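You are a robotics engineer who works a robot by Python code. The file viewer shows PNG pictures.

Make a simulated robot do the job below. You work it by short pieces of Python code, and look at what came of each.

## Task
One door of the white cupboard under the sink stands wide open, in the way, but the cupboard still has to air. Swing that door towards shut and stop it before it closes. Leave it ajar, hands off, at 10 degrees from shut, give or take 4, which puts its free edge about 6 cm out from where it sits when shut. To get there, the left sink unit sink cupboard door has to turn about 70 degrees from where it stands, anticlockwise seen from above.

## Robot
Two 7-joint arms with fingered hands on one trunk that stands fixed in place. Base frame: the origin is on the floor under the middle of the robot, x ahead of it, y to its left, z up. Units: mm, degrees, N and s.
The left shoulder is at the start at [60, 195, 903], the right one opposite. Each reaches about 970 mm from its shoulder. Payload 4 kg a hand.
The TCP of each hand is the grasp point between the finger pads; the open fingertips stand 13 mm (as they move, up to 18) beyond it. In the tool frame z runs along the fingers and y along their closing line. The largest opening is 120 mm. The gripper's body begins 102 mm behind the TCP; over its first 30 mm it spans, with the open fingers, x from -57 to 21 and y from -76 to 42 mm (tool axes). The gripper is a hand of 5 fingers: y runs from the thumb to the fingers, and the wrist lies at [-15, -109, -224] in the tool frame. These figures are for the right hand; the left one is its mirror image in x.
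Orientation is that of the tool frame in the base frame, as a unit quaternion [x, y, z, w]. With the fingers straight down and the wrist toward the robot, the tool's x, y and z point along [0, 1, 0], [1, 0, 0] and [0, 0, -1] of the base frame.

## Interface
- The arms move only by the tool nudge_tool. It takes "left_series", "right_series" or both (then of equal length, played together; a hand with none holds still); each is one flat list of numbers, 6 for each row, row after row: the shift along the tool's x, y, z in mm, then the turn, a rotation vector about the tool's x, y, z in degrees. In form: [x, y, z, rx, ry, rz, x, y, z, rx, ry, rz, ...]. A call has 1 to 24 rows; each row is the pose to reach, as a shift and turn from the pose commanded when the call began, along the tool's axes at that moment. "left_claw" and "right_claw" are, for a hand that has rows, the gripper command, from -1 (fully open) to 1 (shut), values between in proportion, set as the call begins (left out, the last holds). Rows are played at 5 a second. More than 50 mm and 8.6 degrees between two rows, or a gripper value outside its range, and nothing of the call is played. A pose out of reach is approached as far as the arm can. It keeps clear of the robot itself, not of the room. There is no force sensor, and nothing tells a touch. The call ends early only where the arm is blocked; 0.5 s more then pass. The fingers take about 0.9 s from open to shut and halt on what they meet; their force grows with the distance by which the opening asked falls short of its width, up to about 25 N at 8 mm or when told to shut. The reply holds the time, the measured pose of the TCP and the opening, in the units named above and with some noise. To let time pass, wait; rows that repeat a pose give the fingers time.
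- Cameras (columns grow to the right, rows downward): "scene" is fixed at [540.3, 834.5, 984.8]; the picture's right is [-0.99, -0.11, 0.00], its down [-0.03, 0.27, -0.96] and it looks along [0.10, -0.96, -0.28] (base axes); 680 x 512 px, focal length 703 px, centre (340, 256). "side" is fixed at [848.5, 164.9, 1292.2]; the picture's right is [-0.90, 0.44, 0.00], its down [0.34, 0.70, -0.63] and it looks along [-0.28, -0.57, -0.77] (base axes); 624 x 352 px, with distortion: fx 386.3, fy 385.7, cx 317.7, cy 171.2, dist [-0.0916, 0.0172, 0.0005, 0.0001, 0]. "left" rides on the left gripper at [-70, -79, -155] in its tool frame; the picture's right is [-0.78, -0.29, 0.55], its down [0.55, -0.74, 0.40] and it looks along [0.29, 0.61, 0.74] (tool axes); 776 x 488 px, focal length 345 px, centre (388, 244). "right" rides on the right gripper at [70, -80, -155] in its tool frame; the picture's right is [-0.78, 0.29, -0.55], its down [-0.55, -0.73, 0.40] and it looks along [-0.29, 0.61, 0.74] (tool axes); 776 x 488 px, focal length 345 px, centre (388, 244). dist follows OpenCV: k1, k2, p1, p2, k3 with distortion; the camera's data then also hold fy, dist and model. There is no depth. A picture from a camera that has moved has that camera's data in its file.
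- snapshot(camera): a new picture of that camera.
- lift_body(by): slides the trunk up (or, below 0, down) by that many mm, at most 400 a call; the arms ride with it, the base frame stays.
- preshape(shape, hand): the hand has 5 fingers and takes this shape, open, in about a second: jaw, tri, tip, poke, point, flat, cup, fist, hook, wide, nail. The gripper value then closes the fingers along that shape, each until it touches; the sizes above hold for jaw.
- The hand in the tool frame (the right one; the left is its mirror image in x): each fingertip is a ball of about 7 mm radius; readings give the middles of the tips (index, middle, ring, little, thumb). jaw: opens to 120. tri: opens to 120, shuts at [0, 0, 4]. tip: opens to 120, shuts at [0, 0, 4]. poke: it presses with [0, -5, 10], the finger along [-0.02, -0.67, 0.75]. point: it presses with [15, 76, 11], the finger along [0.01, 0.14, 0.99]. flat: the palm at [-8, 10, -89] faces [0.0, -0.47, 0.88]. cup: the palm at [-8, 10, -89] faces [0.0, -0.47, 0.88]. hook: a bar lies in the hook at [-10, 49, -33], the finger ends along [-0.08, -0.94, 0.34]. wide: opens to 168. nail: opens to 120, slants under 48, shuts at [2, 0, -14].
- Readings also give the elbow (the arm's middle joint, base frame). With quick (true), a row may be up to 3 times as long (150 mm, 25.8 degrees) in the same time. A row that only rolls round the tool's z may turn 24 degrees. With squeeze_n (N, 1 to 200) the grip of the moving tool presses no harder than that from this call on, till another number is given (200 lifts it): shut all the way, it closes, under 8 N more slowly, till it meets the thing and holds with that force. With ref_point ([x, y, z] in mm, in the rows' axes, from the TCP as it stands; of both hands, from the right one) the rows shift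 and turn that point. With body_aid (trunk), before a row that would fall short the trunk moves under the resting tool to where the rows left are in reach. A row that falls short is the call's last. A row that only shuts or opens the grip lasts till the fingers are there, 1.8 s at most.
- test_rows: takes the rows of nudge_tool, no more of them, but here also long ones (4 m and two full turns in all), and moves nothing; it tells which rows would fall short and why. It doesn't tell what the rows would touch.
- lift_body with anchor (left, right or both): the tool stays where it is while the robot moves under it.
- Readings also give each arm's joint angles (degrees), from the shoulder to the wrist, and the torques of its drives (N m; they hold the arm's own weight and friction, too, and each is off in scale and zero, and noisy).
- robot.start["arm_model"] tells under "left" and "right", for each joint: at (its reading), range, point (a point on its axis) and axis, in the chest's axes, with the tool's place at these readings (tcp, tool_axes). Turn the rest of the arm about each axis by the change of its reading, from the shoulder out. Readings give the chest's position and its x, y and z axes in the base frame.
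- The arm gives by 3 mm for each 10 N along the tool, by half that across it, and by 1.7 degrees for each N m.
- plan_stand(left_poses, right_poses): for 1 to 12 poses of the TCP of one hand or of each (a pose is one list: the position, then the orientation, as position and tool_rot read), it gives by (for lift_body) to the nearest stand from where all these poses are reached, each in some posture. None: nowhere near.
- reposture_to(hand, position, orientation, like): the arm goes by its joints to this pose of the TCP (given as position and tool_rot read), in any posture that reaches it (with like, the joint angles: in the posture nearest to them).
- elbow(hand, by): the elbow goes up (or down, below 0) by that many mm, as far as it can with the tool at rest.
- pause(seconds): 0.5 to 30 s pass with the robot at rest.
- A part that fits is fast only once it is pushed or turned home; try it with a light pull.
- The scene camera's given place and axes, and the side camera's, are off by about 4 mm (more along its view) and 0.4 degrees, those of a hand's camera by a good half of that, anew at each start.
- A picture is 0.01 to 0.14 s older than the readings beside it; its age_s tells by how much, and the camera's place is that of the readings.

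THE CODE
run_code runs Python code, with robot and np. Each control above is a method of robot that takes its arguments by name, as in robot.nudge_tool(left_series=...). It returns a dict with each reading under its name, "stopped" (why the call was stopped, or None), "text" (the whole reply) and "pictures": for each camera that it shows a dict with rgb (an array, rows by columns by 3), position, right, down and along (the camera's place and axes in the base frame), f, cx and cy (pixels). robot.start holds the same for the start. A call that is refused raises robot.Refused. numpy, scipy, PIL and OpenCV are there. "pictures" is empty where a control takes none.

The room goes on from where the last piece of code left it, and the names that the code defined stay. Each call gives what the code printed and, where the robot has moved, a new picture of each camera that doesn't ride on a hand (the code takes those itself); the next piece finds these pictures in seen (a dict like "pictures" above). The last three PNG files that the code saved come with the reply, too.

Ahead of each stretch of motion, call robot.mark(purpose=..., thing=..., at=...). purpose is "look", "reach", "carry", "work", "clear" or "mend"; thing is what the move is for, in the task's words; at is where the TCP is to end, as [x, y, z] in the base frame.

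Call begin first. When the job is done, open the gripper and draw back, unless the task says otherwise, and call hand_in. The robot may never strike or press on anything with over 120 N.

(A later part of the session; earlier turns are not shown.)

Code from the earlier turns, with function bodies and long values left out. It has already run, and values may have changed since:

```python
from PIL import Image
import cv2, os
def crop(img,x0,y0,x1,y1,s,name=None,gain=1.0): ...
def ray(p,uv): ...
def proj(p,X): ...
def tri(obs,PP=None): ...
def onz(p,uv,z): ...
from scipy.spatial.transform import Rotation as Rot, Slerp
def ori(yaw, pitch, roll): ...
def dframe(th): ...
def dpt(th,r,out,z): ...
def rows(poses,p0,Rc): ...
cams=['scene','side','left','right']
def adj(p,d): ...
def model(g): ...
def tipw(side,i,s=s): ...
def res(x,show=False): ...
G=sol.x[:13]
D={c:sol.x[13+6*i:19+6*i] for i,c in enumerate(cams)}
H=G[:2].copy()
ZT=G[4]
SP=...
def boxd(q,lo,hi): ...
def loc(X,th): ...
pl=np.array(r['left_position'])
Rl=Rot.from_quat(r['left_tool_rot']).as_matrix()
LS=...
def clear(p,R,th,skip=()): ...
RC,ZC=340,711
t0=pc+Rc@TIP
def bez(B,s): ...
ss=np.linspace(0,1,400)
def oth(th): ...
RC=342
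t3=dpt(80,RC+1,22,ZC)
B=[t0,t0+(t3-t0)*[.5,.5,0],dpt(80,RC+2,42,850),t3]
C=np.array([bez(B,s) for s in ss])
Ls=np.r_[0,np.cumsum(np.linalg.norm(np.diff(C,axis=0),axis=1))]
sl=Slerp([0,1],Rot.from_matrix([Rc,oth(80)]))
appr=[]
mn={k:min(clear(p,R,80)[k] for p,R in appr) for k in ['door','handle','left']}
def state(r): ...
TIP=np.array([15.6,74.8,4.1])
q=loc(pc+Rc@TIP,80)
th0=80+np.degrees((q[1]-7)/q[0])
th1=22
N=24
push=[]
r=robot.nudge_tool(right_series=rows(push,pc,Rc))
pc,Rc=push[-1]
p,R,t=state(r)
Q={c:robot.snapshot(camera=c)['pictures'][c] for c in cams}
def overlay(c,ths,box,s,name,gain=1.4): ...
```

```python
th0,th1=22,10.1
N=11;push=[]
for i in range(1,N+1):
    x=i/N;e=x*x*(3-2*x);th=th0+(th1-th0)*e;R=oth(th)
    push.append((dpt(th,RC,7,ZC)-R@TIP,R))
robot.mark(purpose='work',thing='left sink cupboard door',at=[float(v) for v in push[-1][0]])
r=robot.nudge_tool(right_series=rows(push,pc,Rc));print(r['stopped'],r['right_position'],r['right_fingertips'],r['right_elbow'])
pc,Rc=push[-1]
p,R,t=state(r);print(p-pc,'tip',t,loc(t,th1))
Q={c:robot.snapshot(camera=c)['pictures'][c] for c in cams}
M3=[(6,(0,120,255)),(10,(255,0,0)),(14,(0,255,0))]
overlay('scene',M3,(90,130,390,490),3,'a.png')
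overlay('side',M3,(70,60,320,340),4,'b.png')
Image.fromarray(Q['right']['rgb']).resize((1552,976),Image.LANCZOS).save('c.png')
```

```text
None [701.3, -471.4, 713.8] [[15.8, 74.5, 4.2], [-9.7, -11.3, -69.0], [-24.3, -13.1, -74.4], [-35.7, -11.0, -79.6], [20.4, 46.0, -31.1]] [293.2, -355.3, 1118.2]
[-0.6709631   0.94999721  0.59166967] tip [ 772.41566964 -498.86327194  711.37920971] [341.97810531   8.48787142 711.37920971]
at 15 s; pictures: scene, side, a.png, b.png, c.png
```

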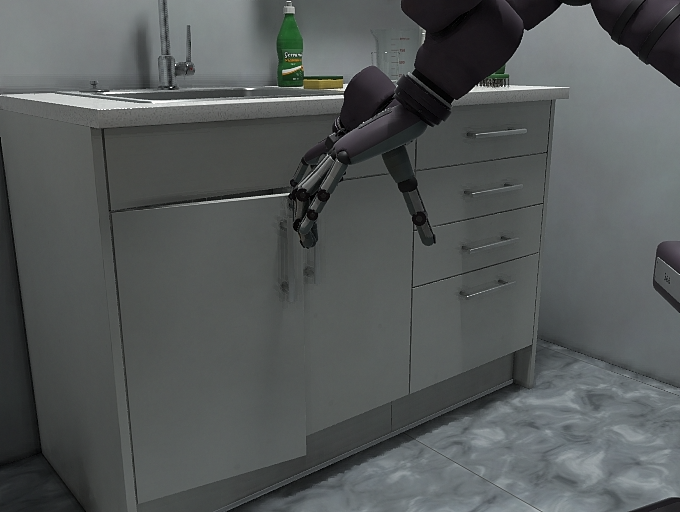

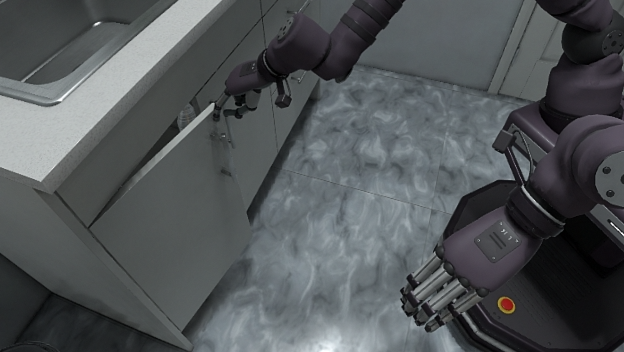

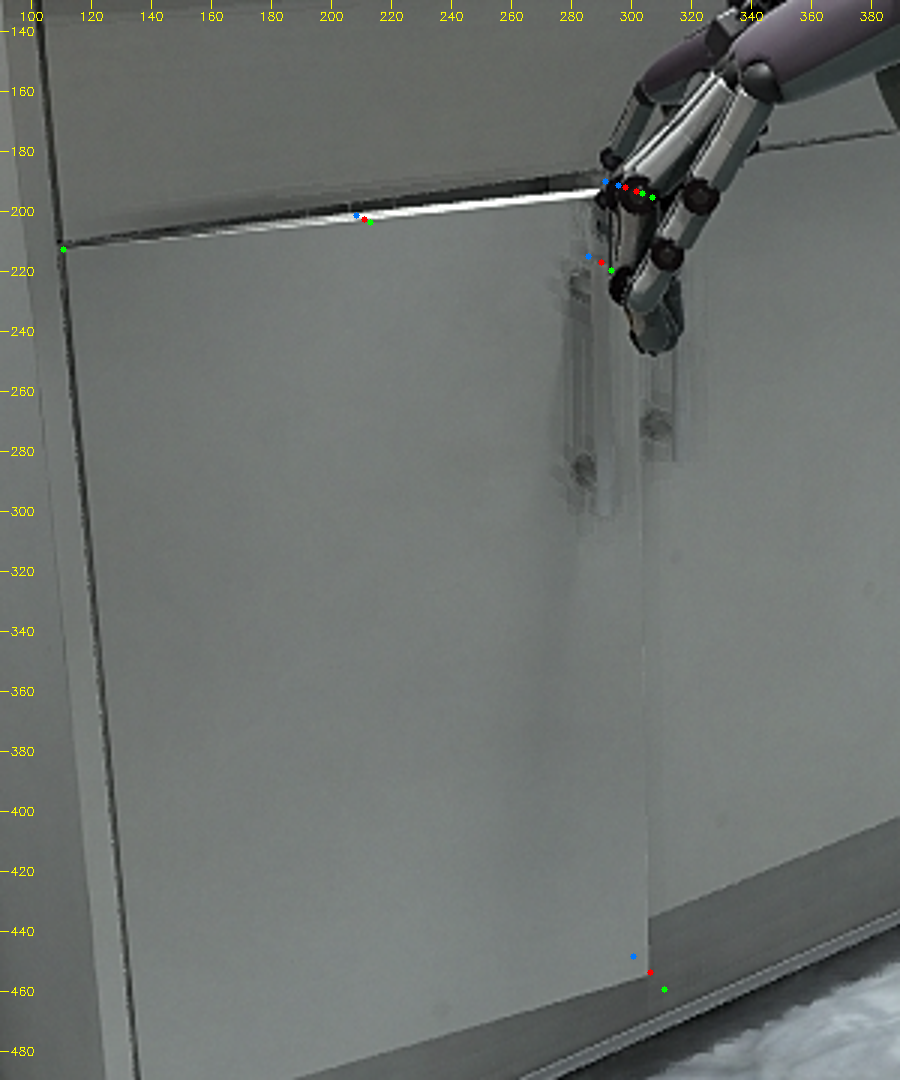

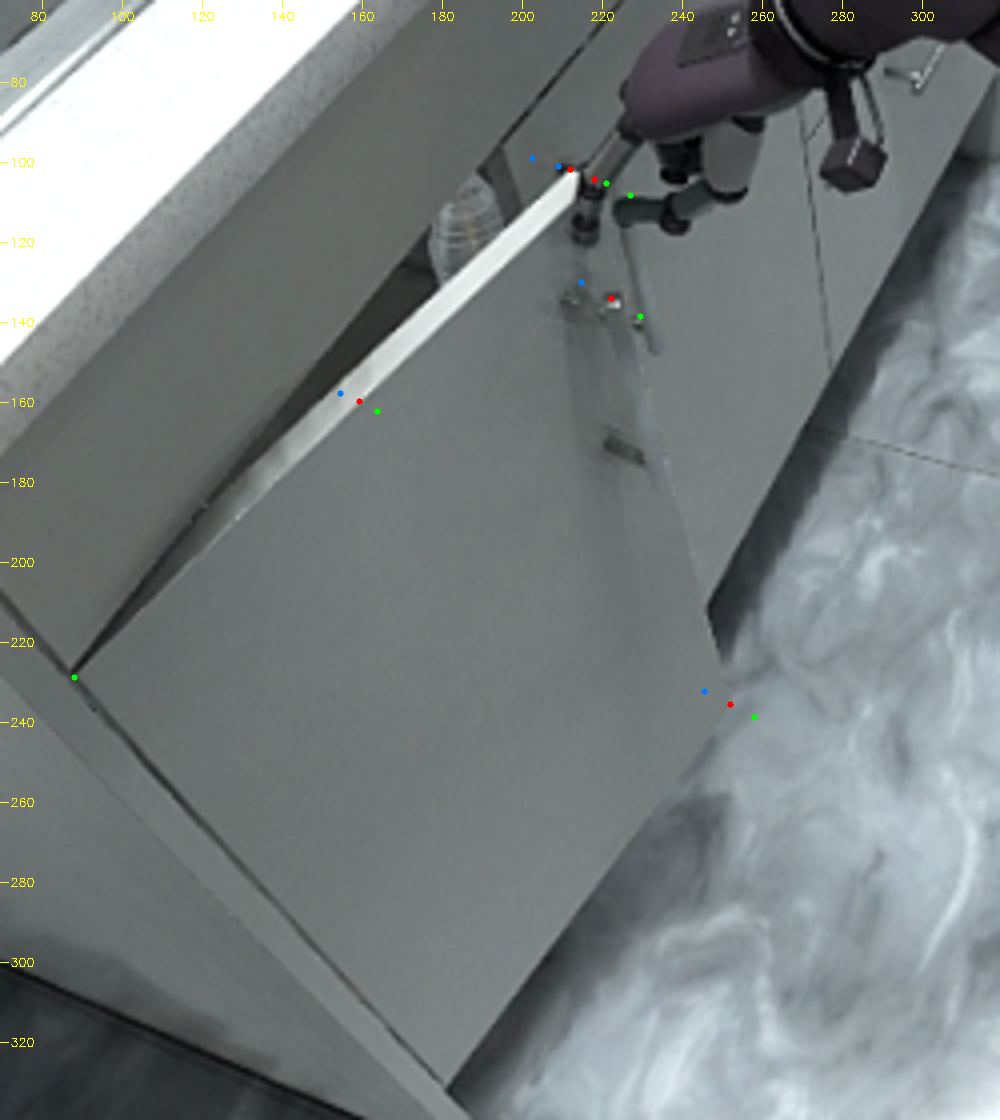

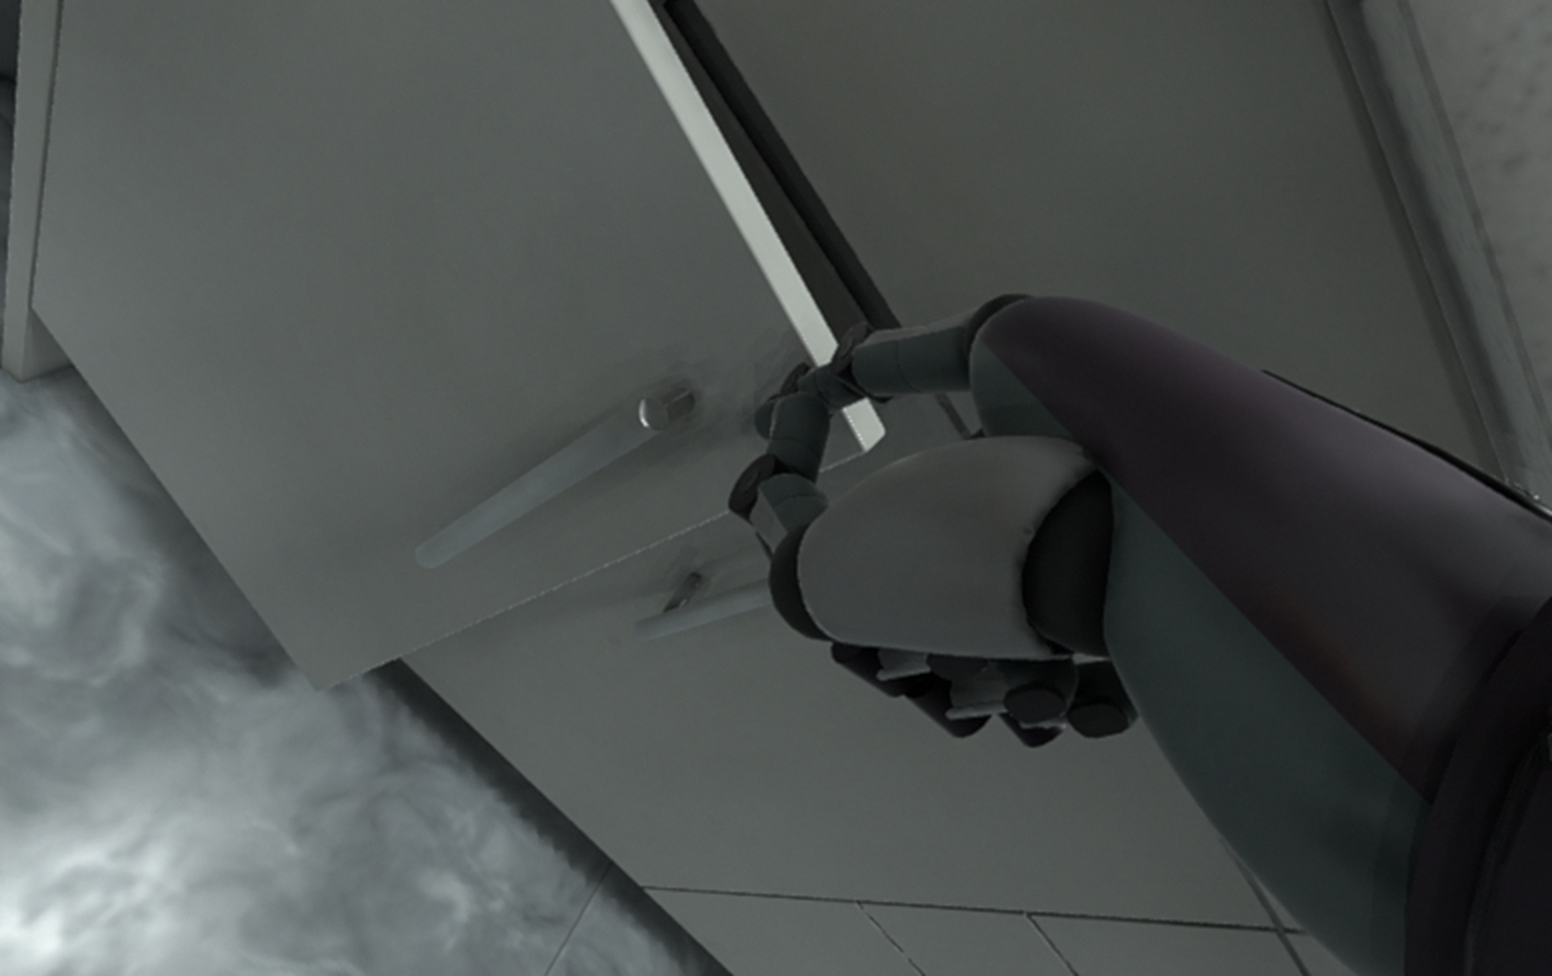

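```python
u,n=dframe(10);dv=140*n+110*u+np.array([0,0,80.])
N=9;back=[(pc+dv*((i/N)**2*(3-2*i/N)),Rc) for i in range(1,N+1)]
print({k:min(clear(p,R,10)[k] for p,R in back) for k in ['handle','left','top']})
robot.mark(purpose='clear',thing='left sink cupboard door',at=[float(v) for v in back[-1][0]])
r=robot.nudge_tool(right_series=rows(back,pc,Rc),right_claw=-1);print(r['stopped'],r['right_position'],r['right_gripper_width'],r['clock'])
pc,Rc=back[-1]
Q={c:robot.snapshot(camera=c)['pictures'][c] for c in cams}
overlay('scene',M3,(90,130,390,490),3,'a.png')
overlay('side',M3,(160,70,280,250),6,'b.png')
overlay('right',M3,(0,0,776,488),2,'c.png')
```

```text
{'handle': (19, 'tip'), 'left': (211, 'cam'), 'top': (88, 'lmcp')}
None [531.5, -420.7, 794.0] 114.0 17.3
at 17 s; pictures: scene, side, a.png, b.png, c.png
```

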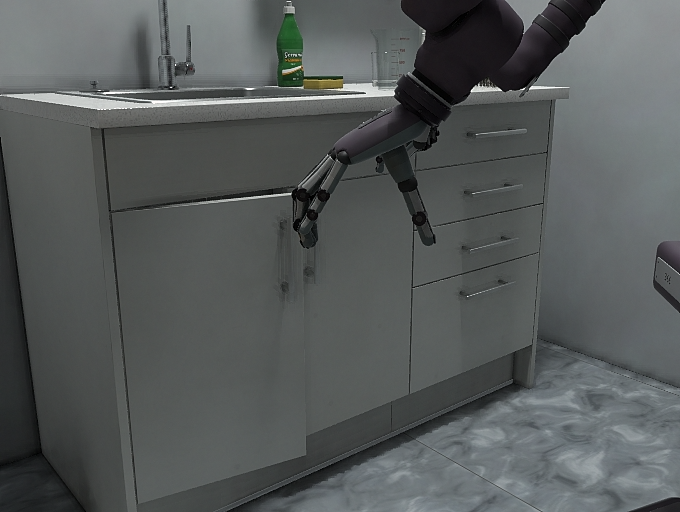

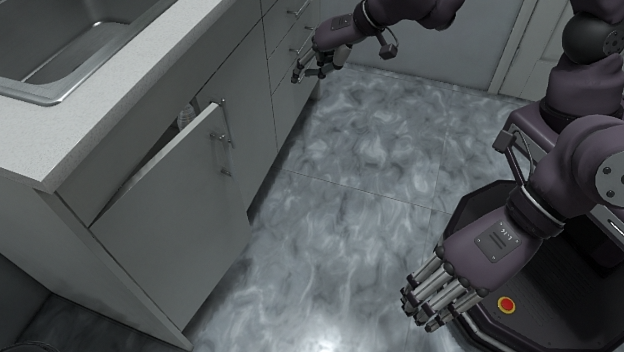

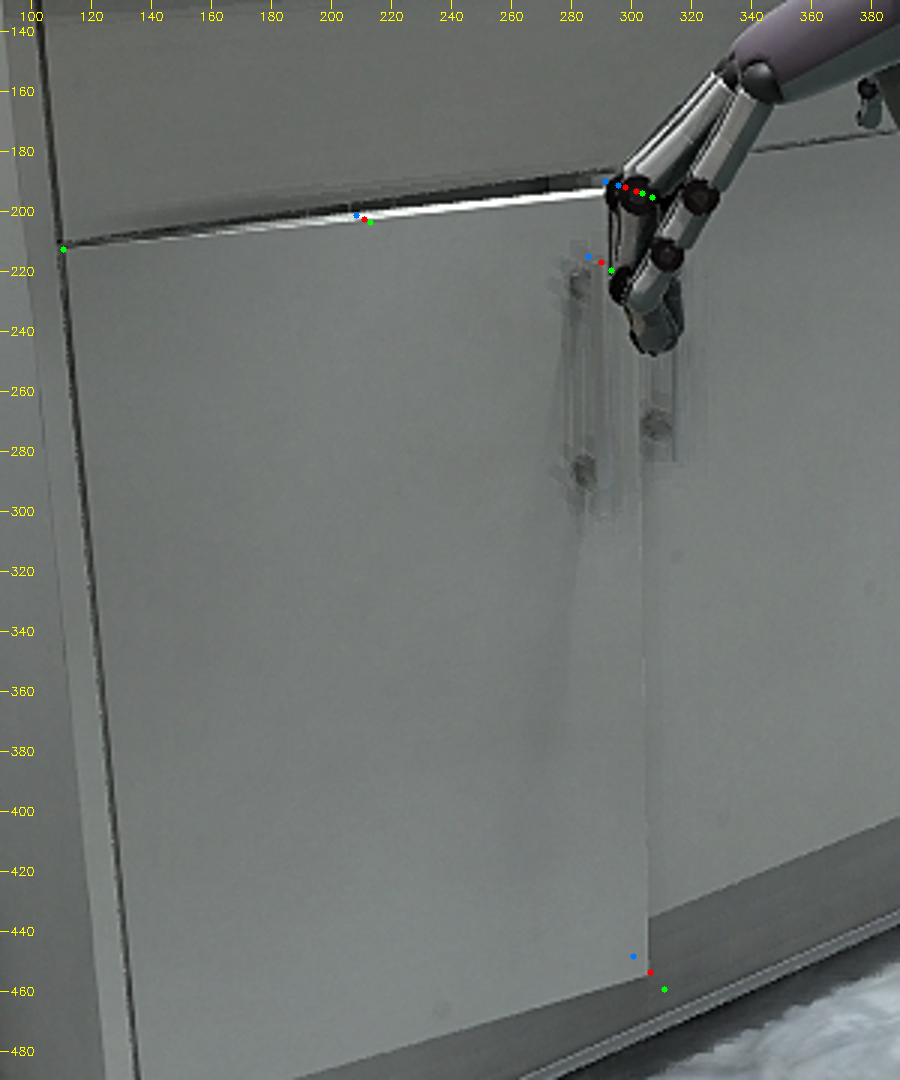

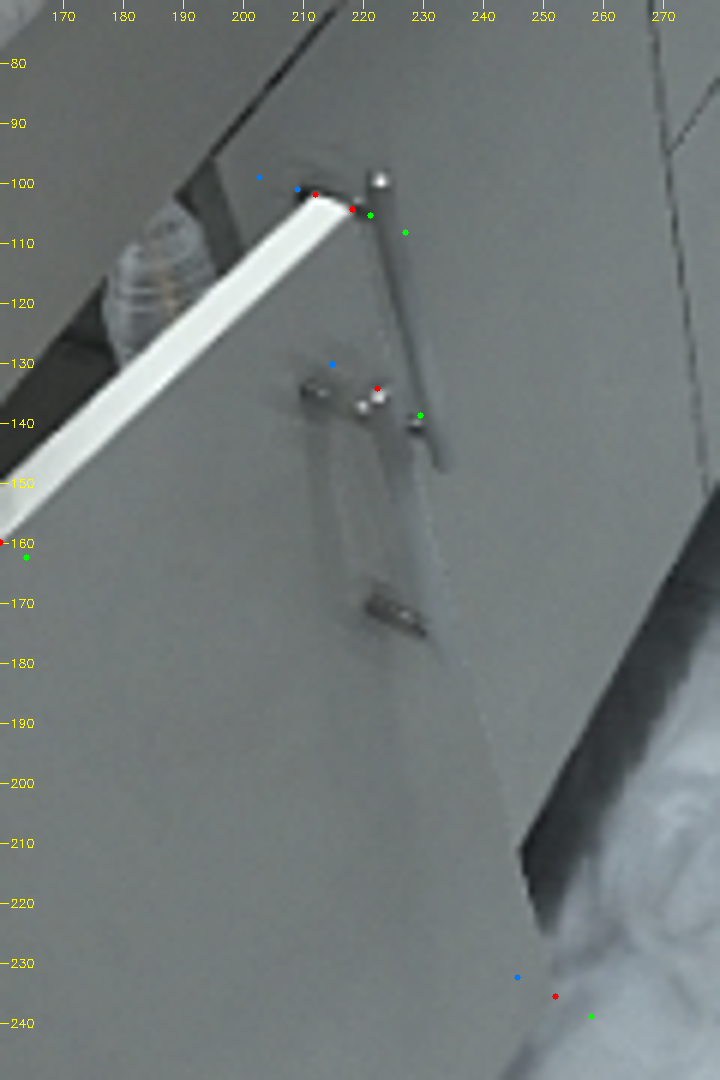

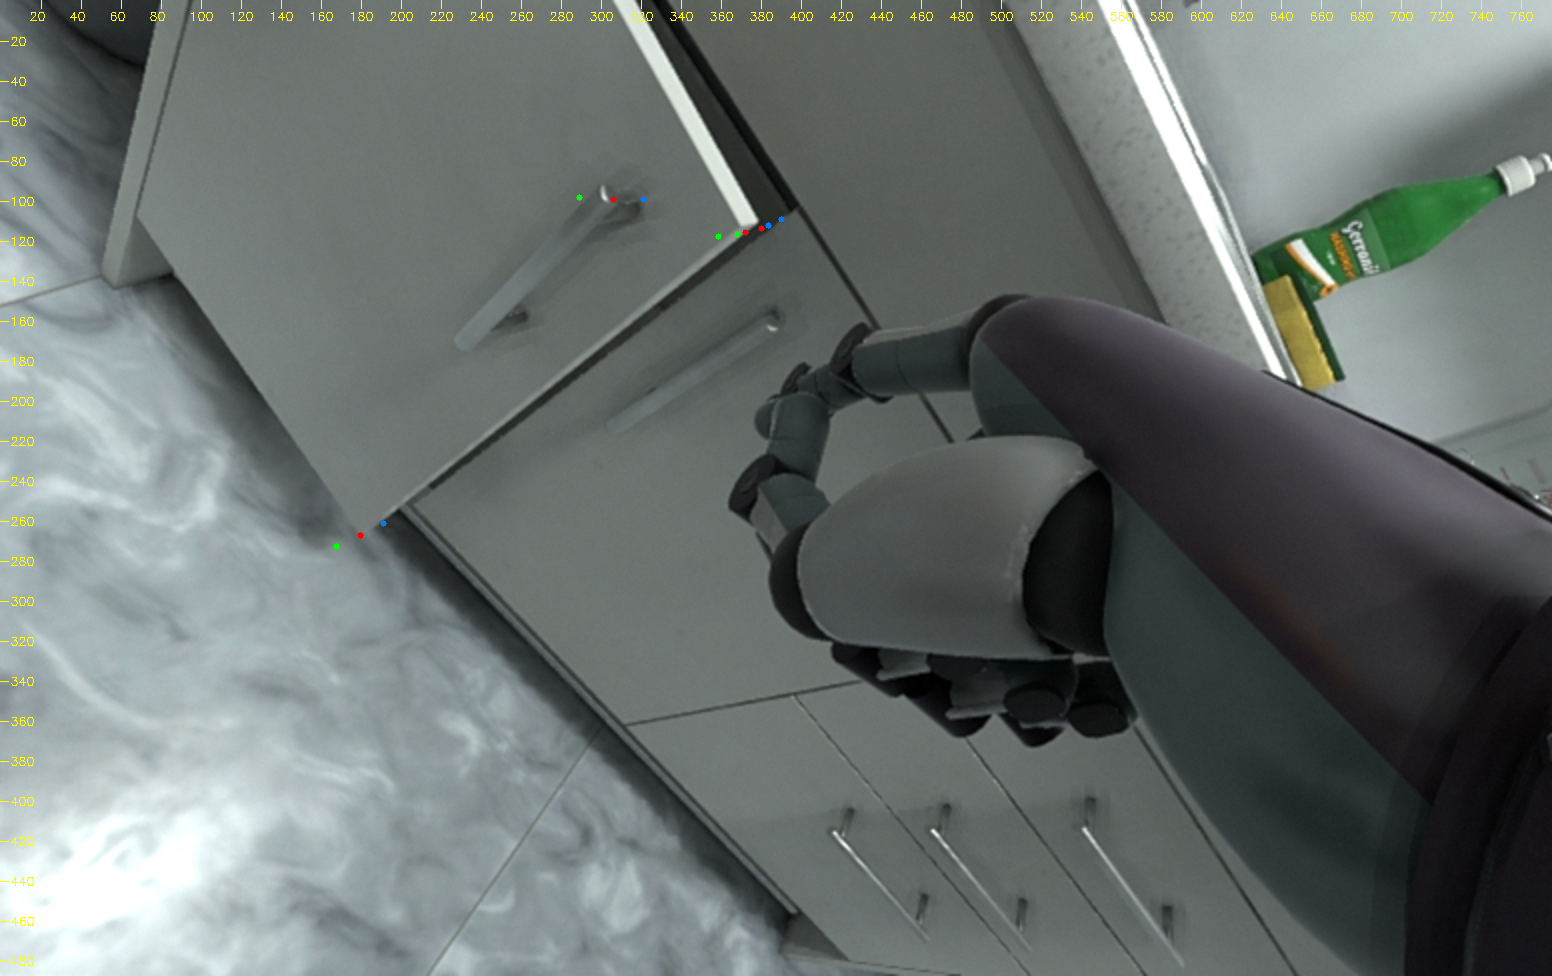

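Request:
hand_in()

```text
Handed in.
```

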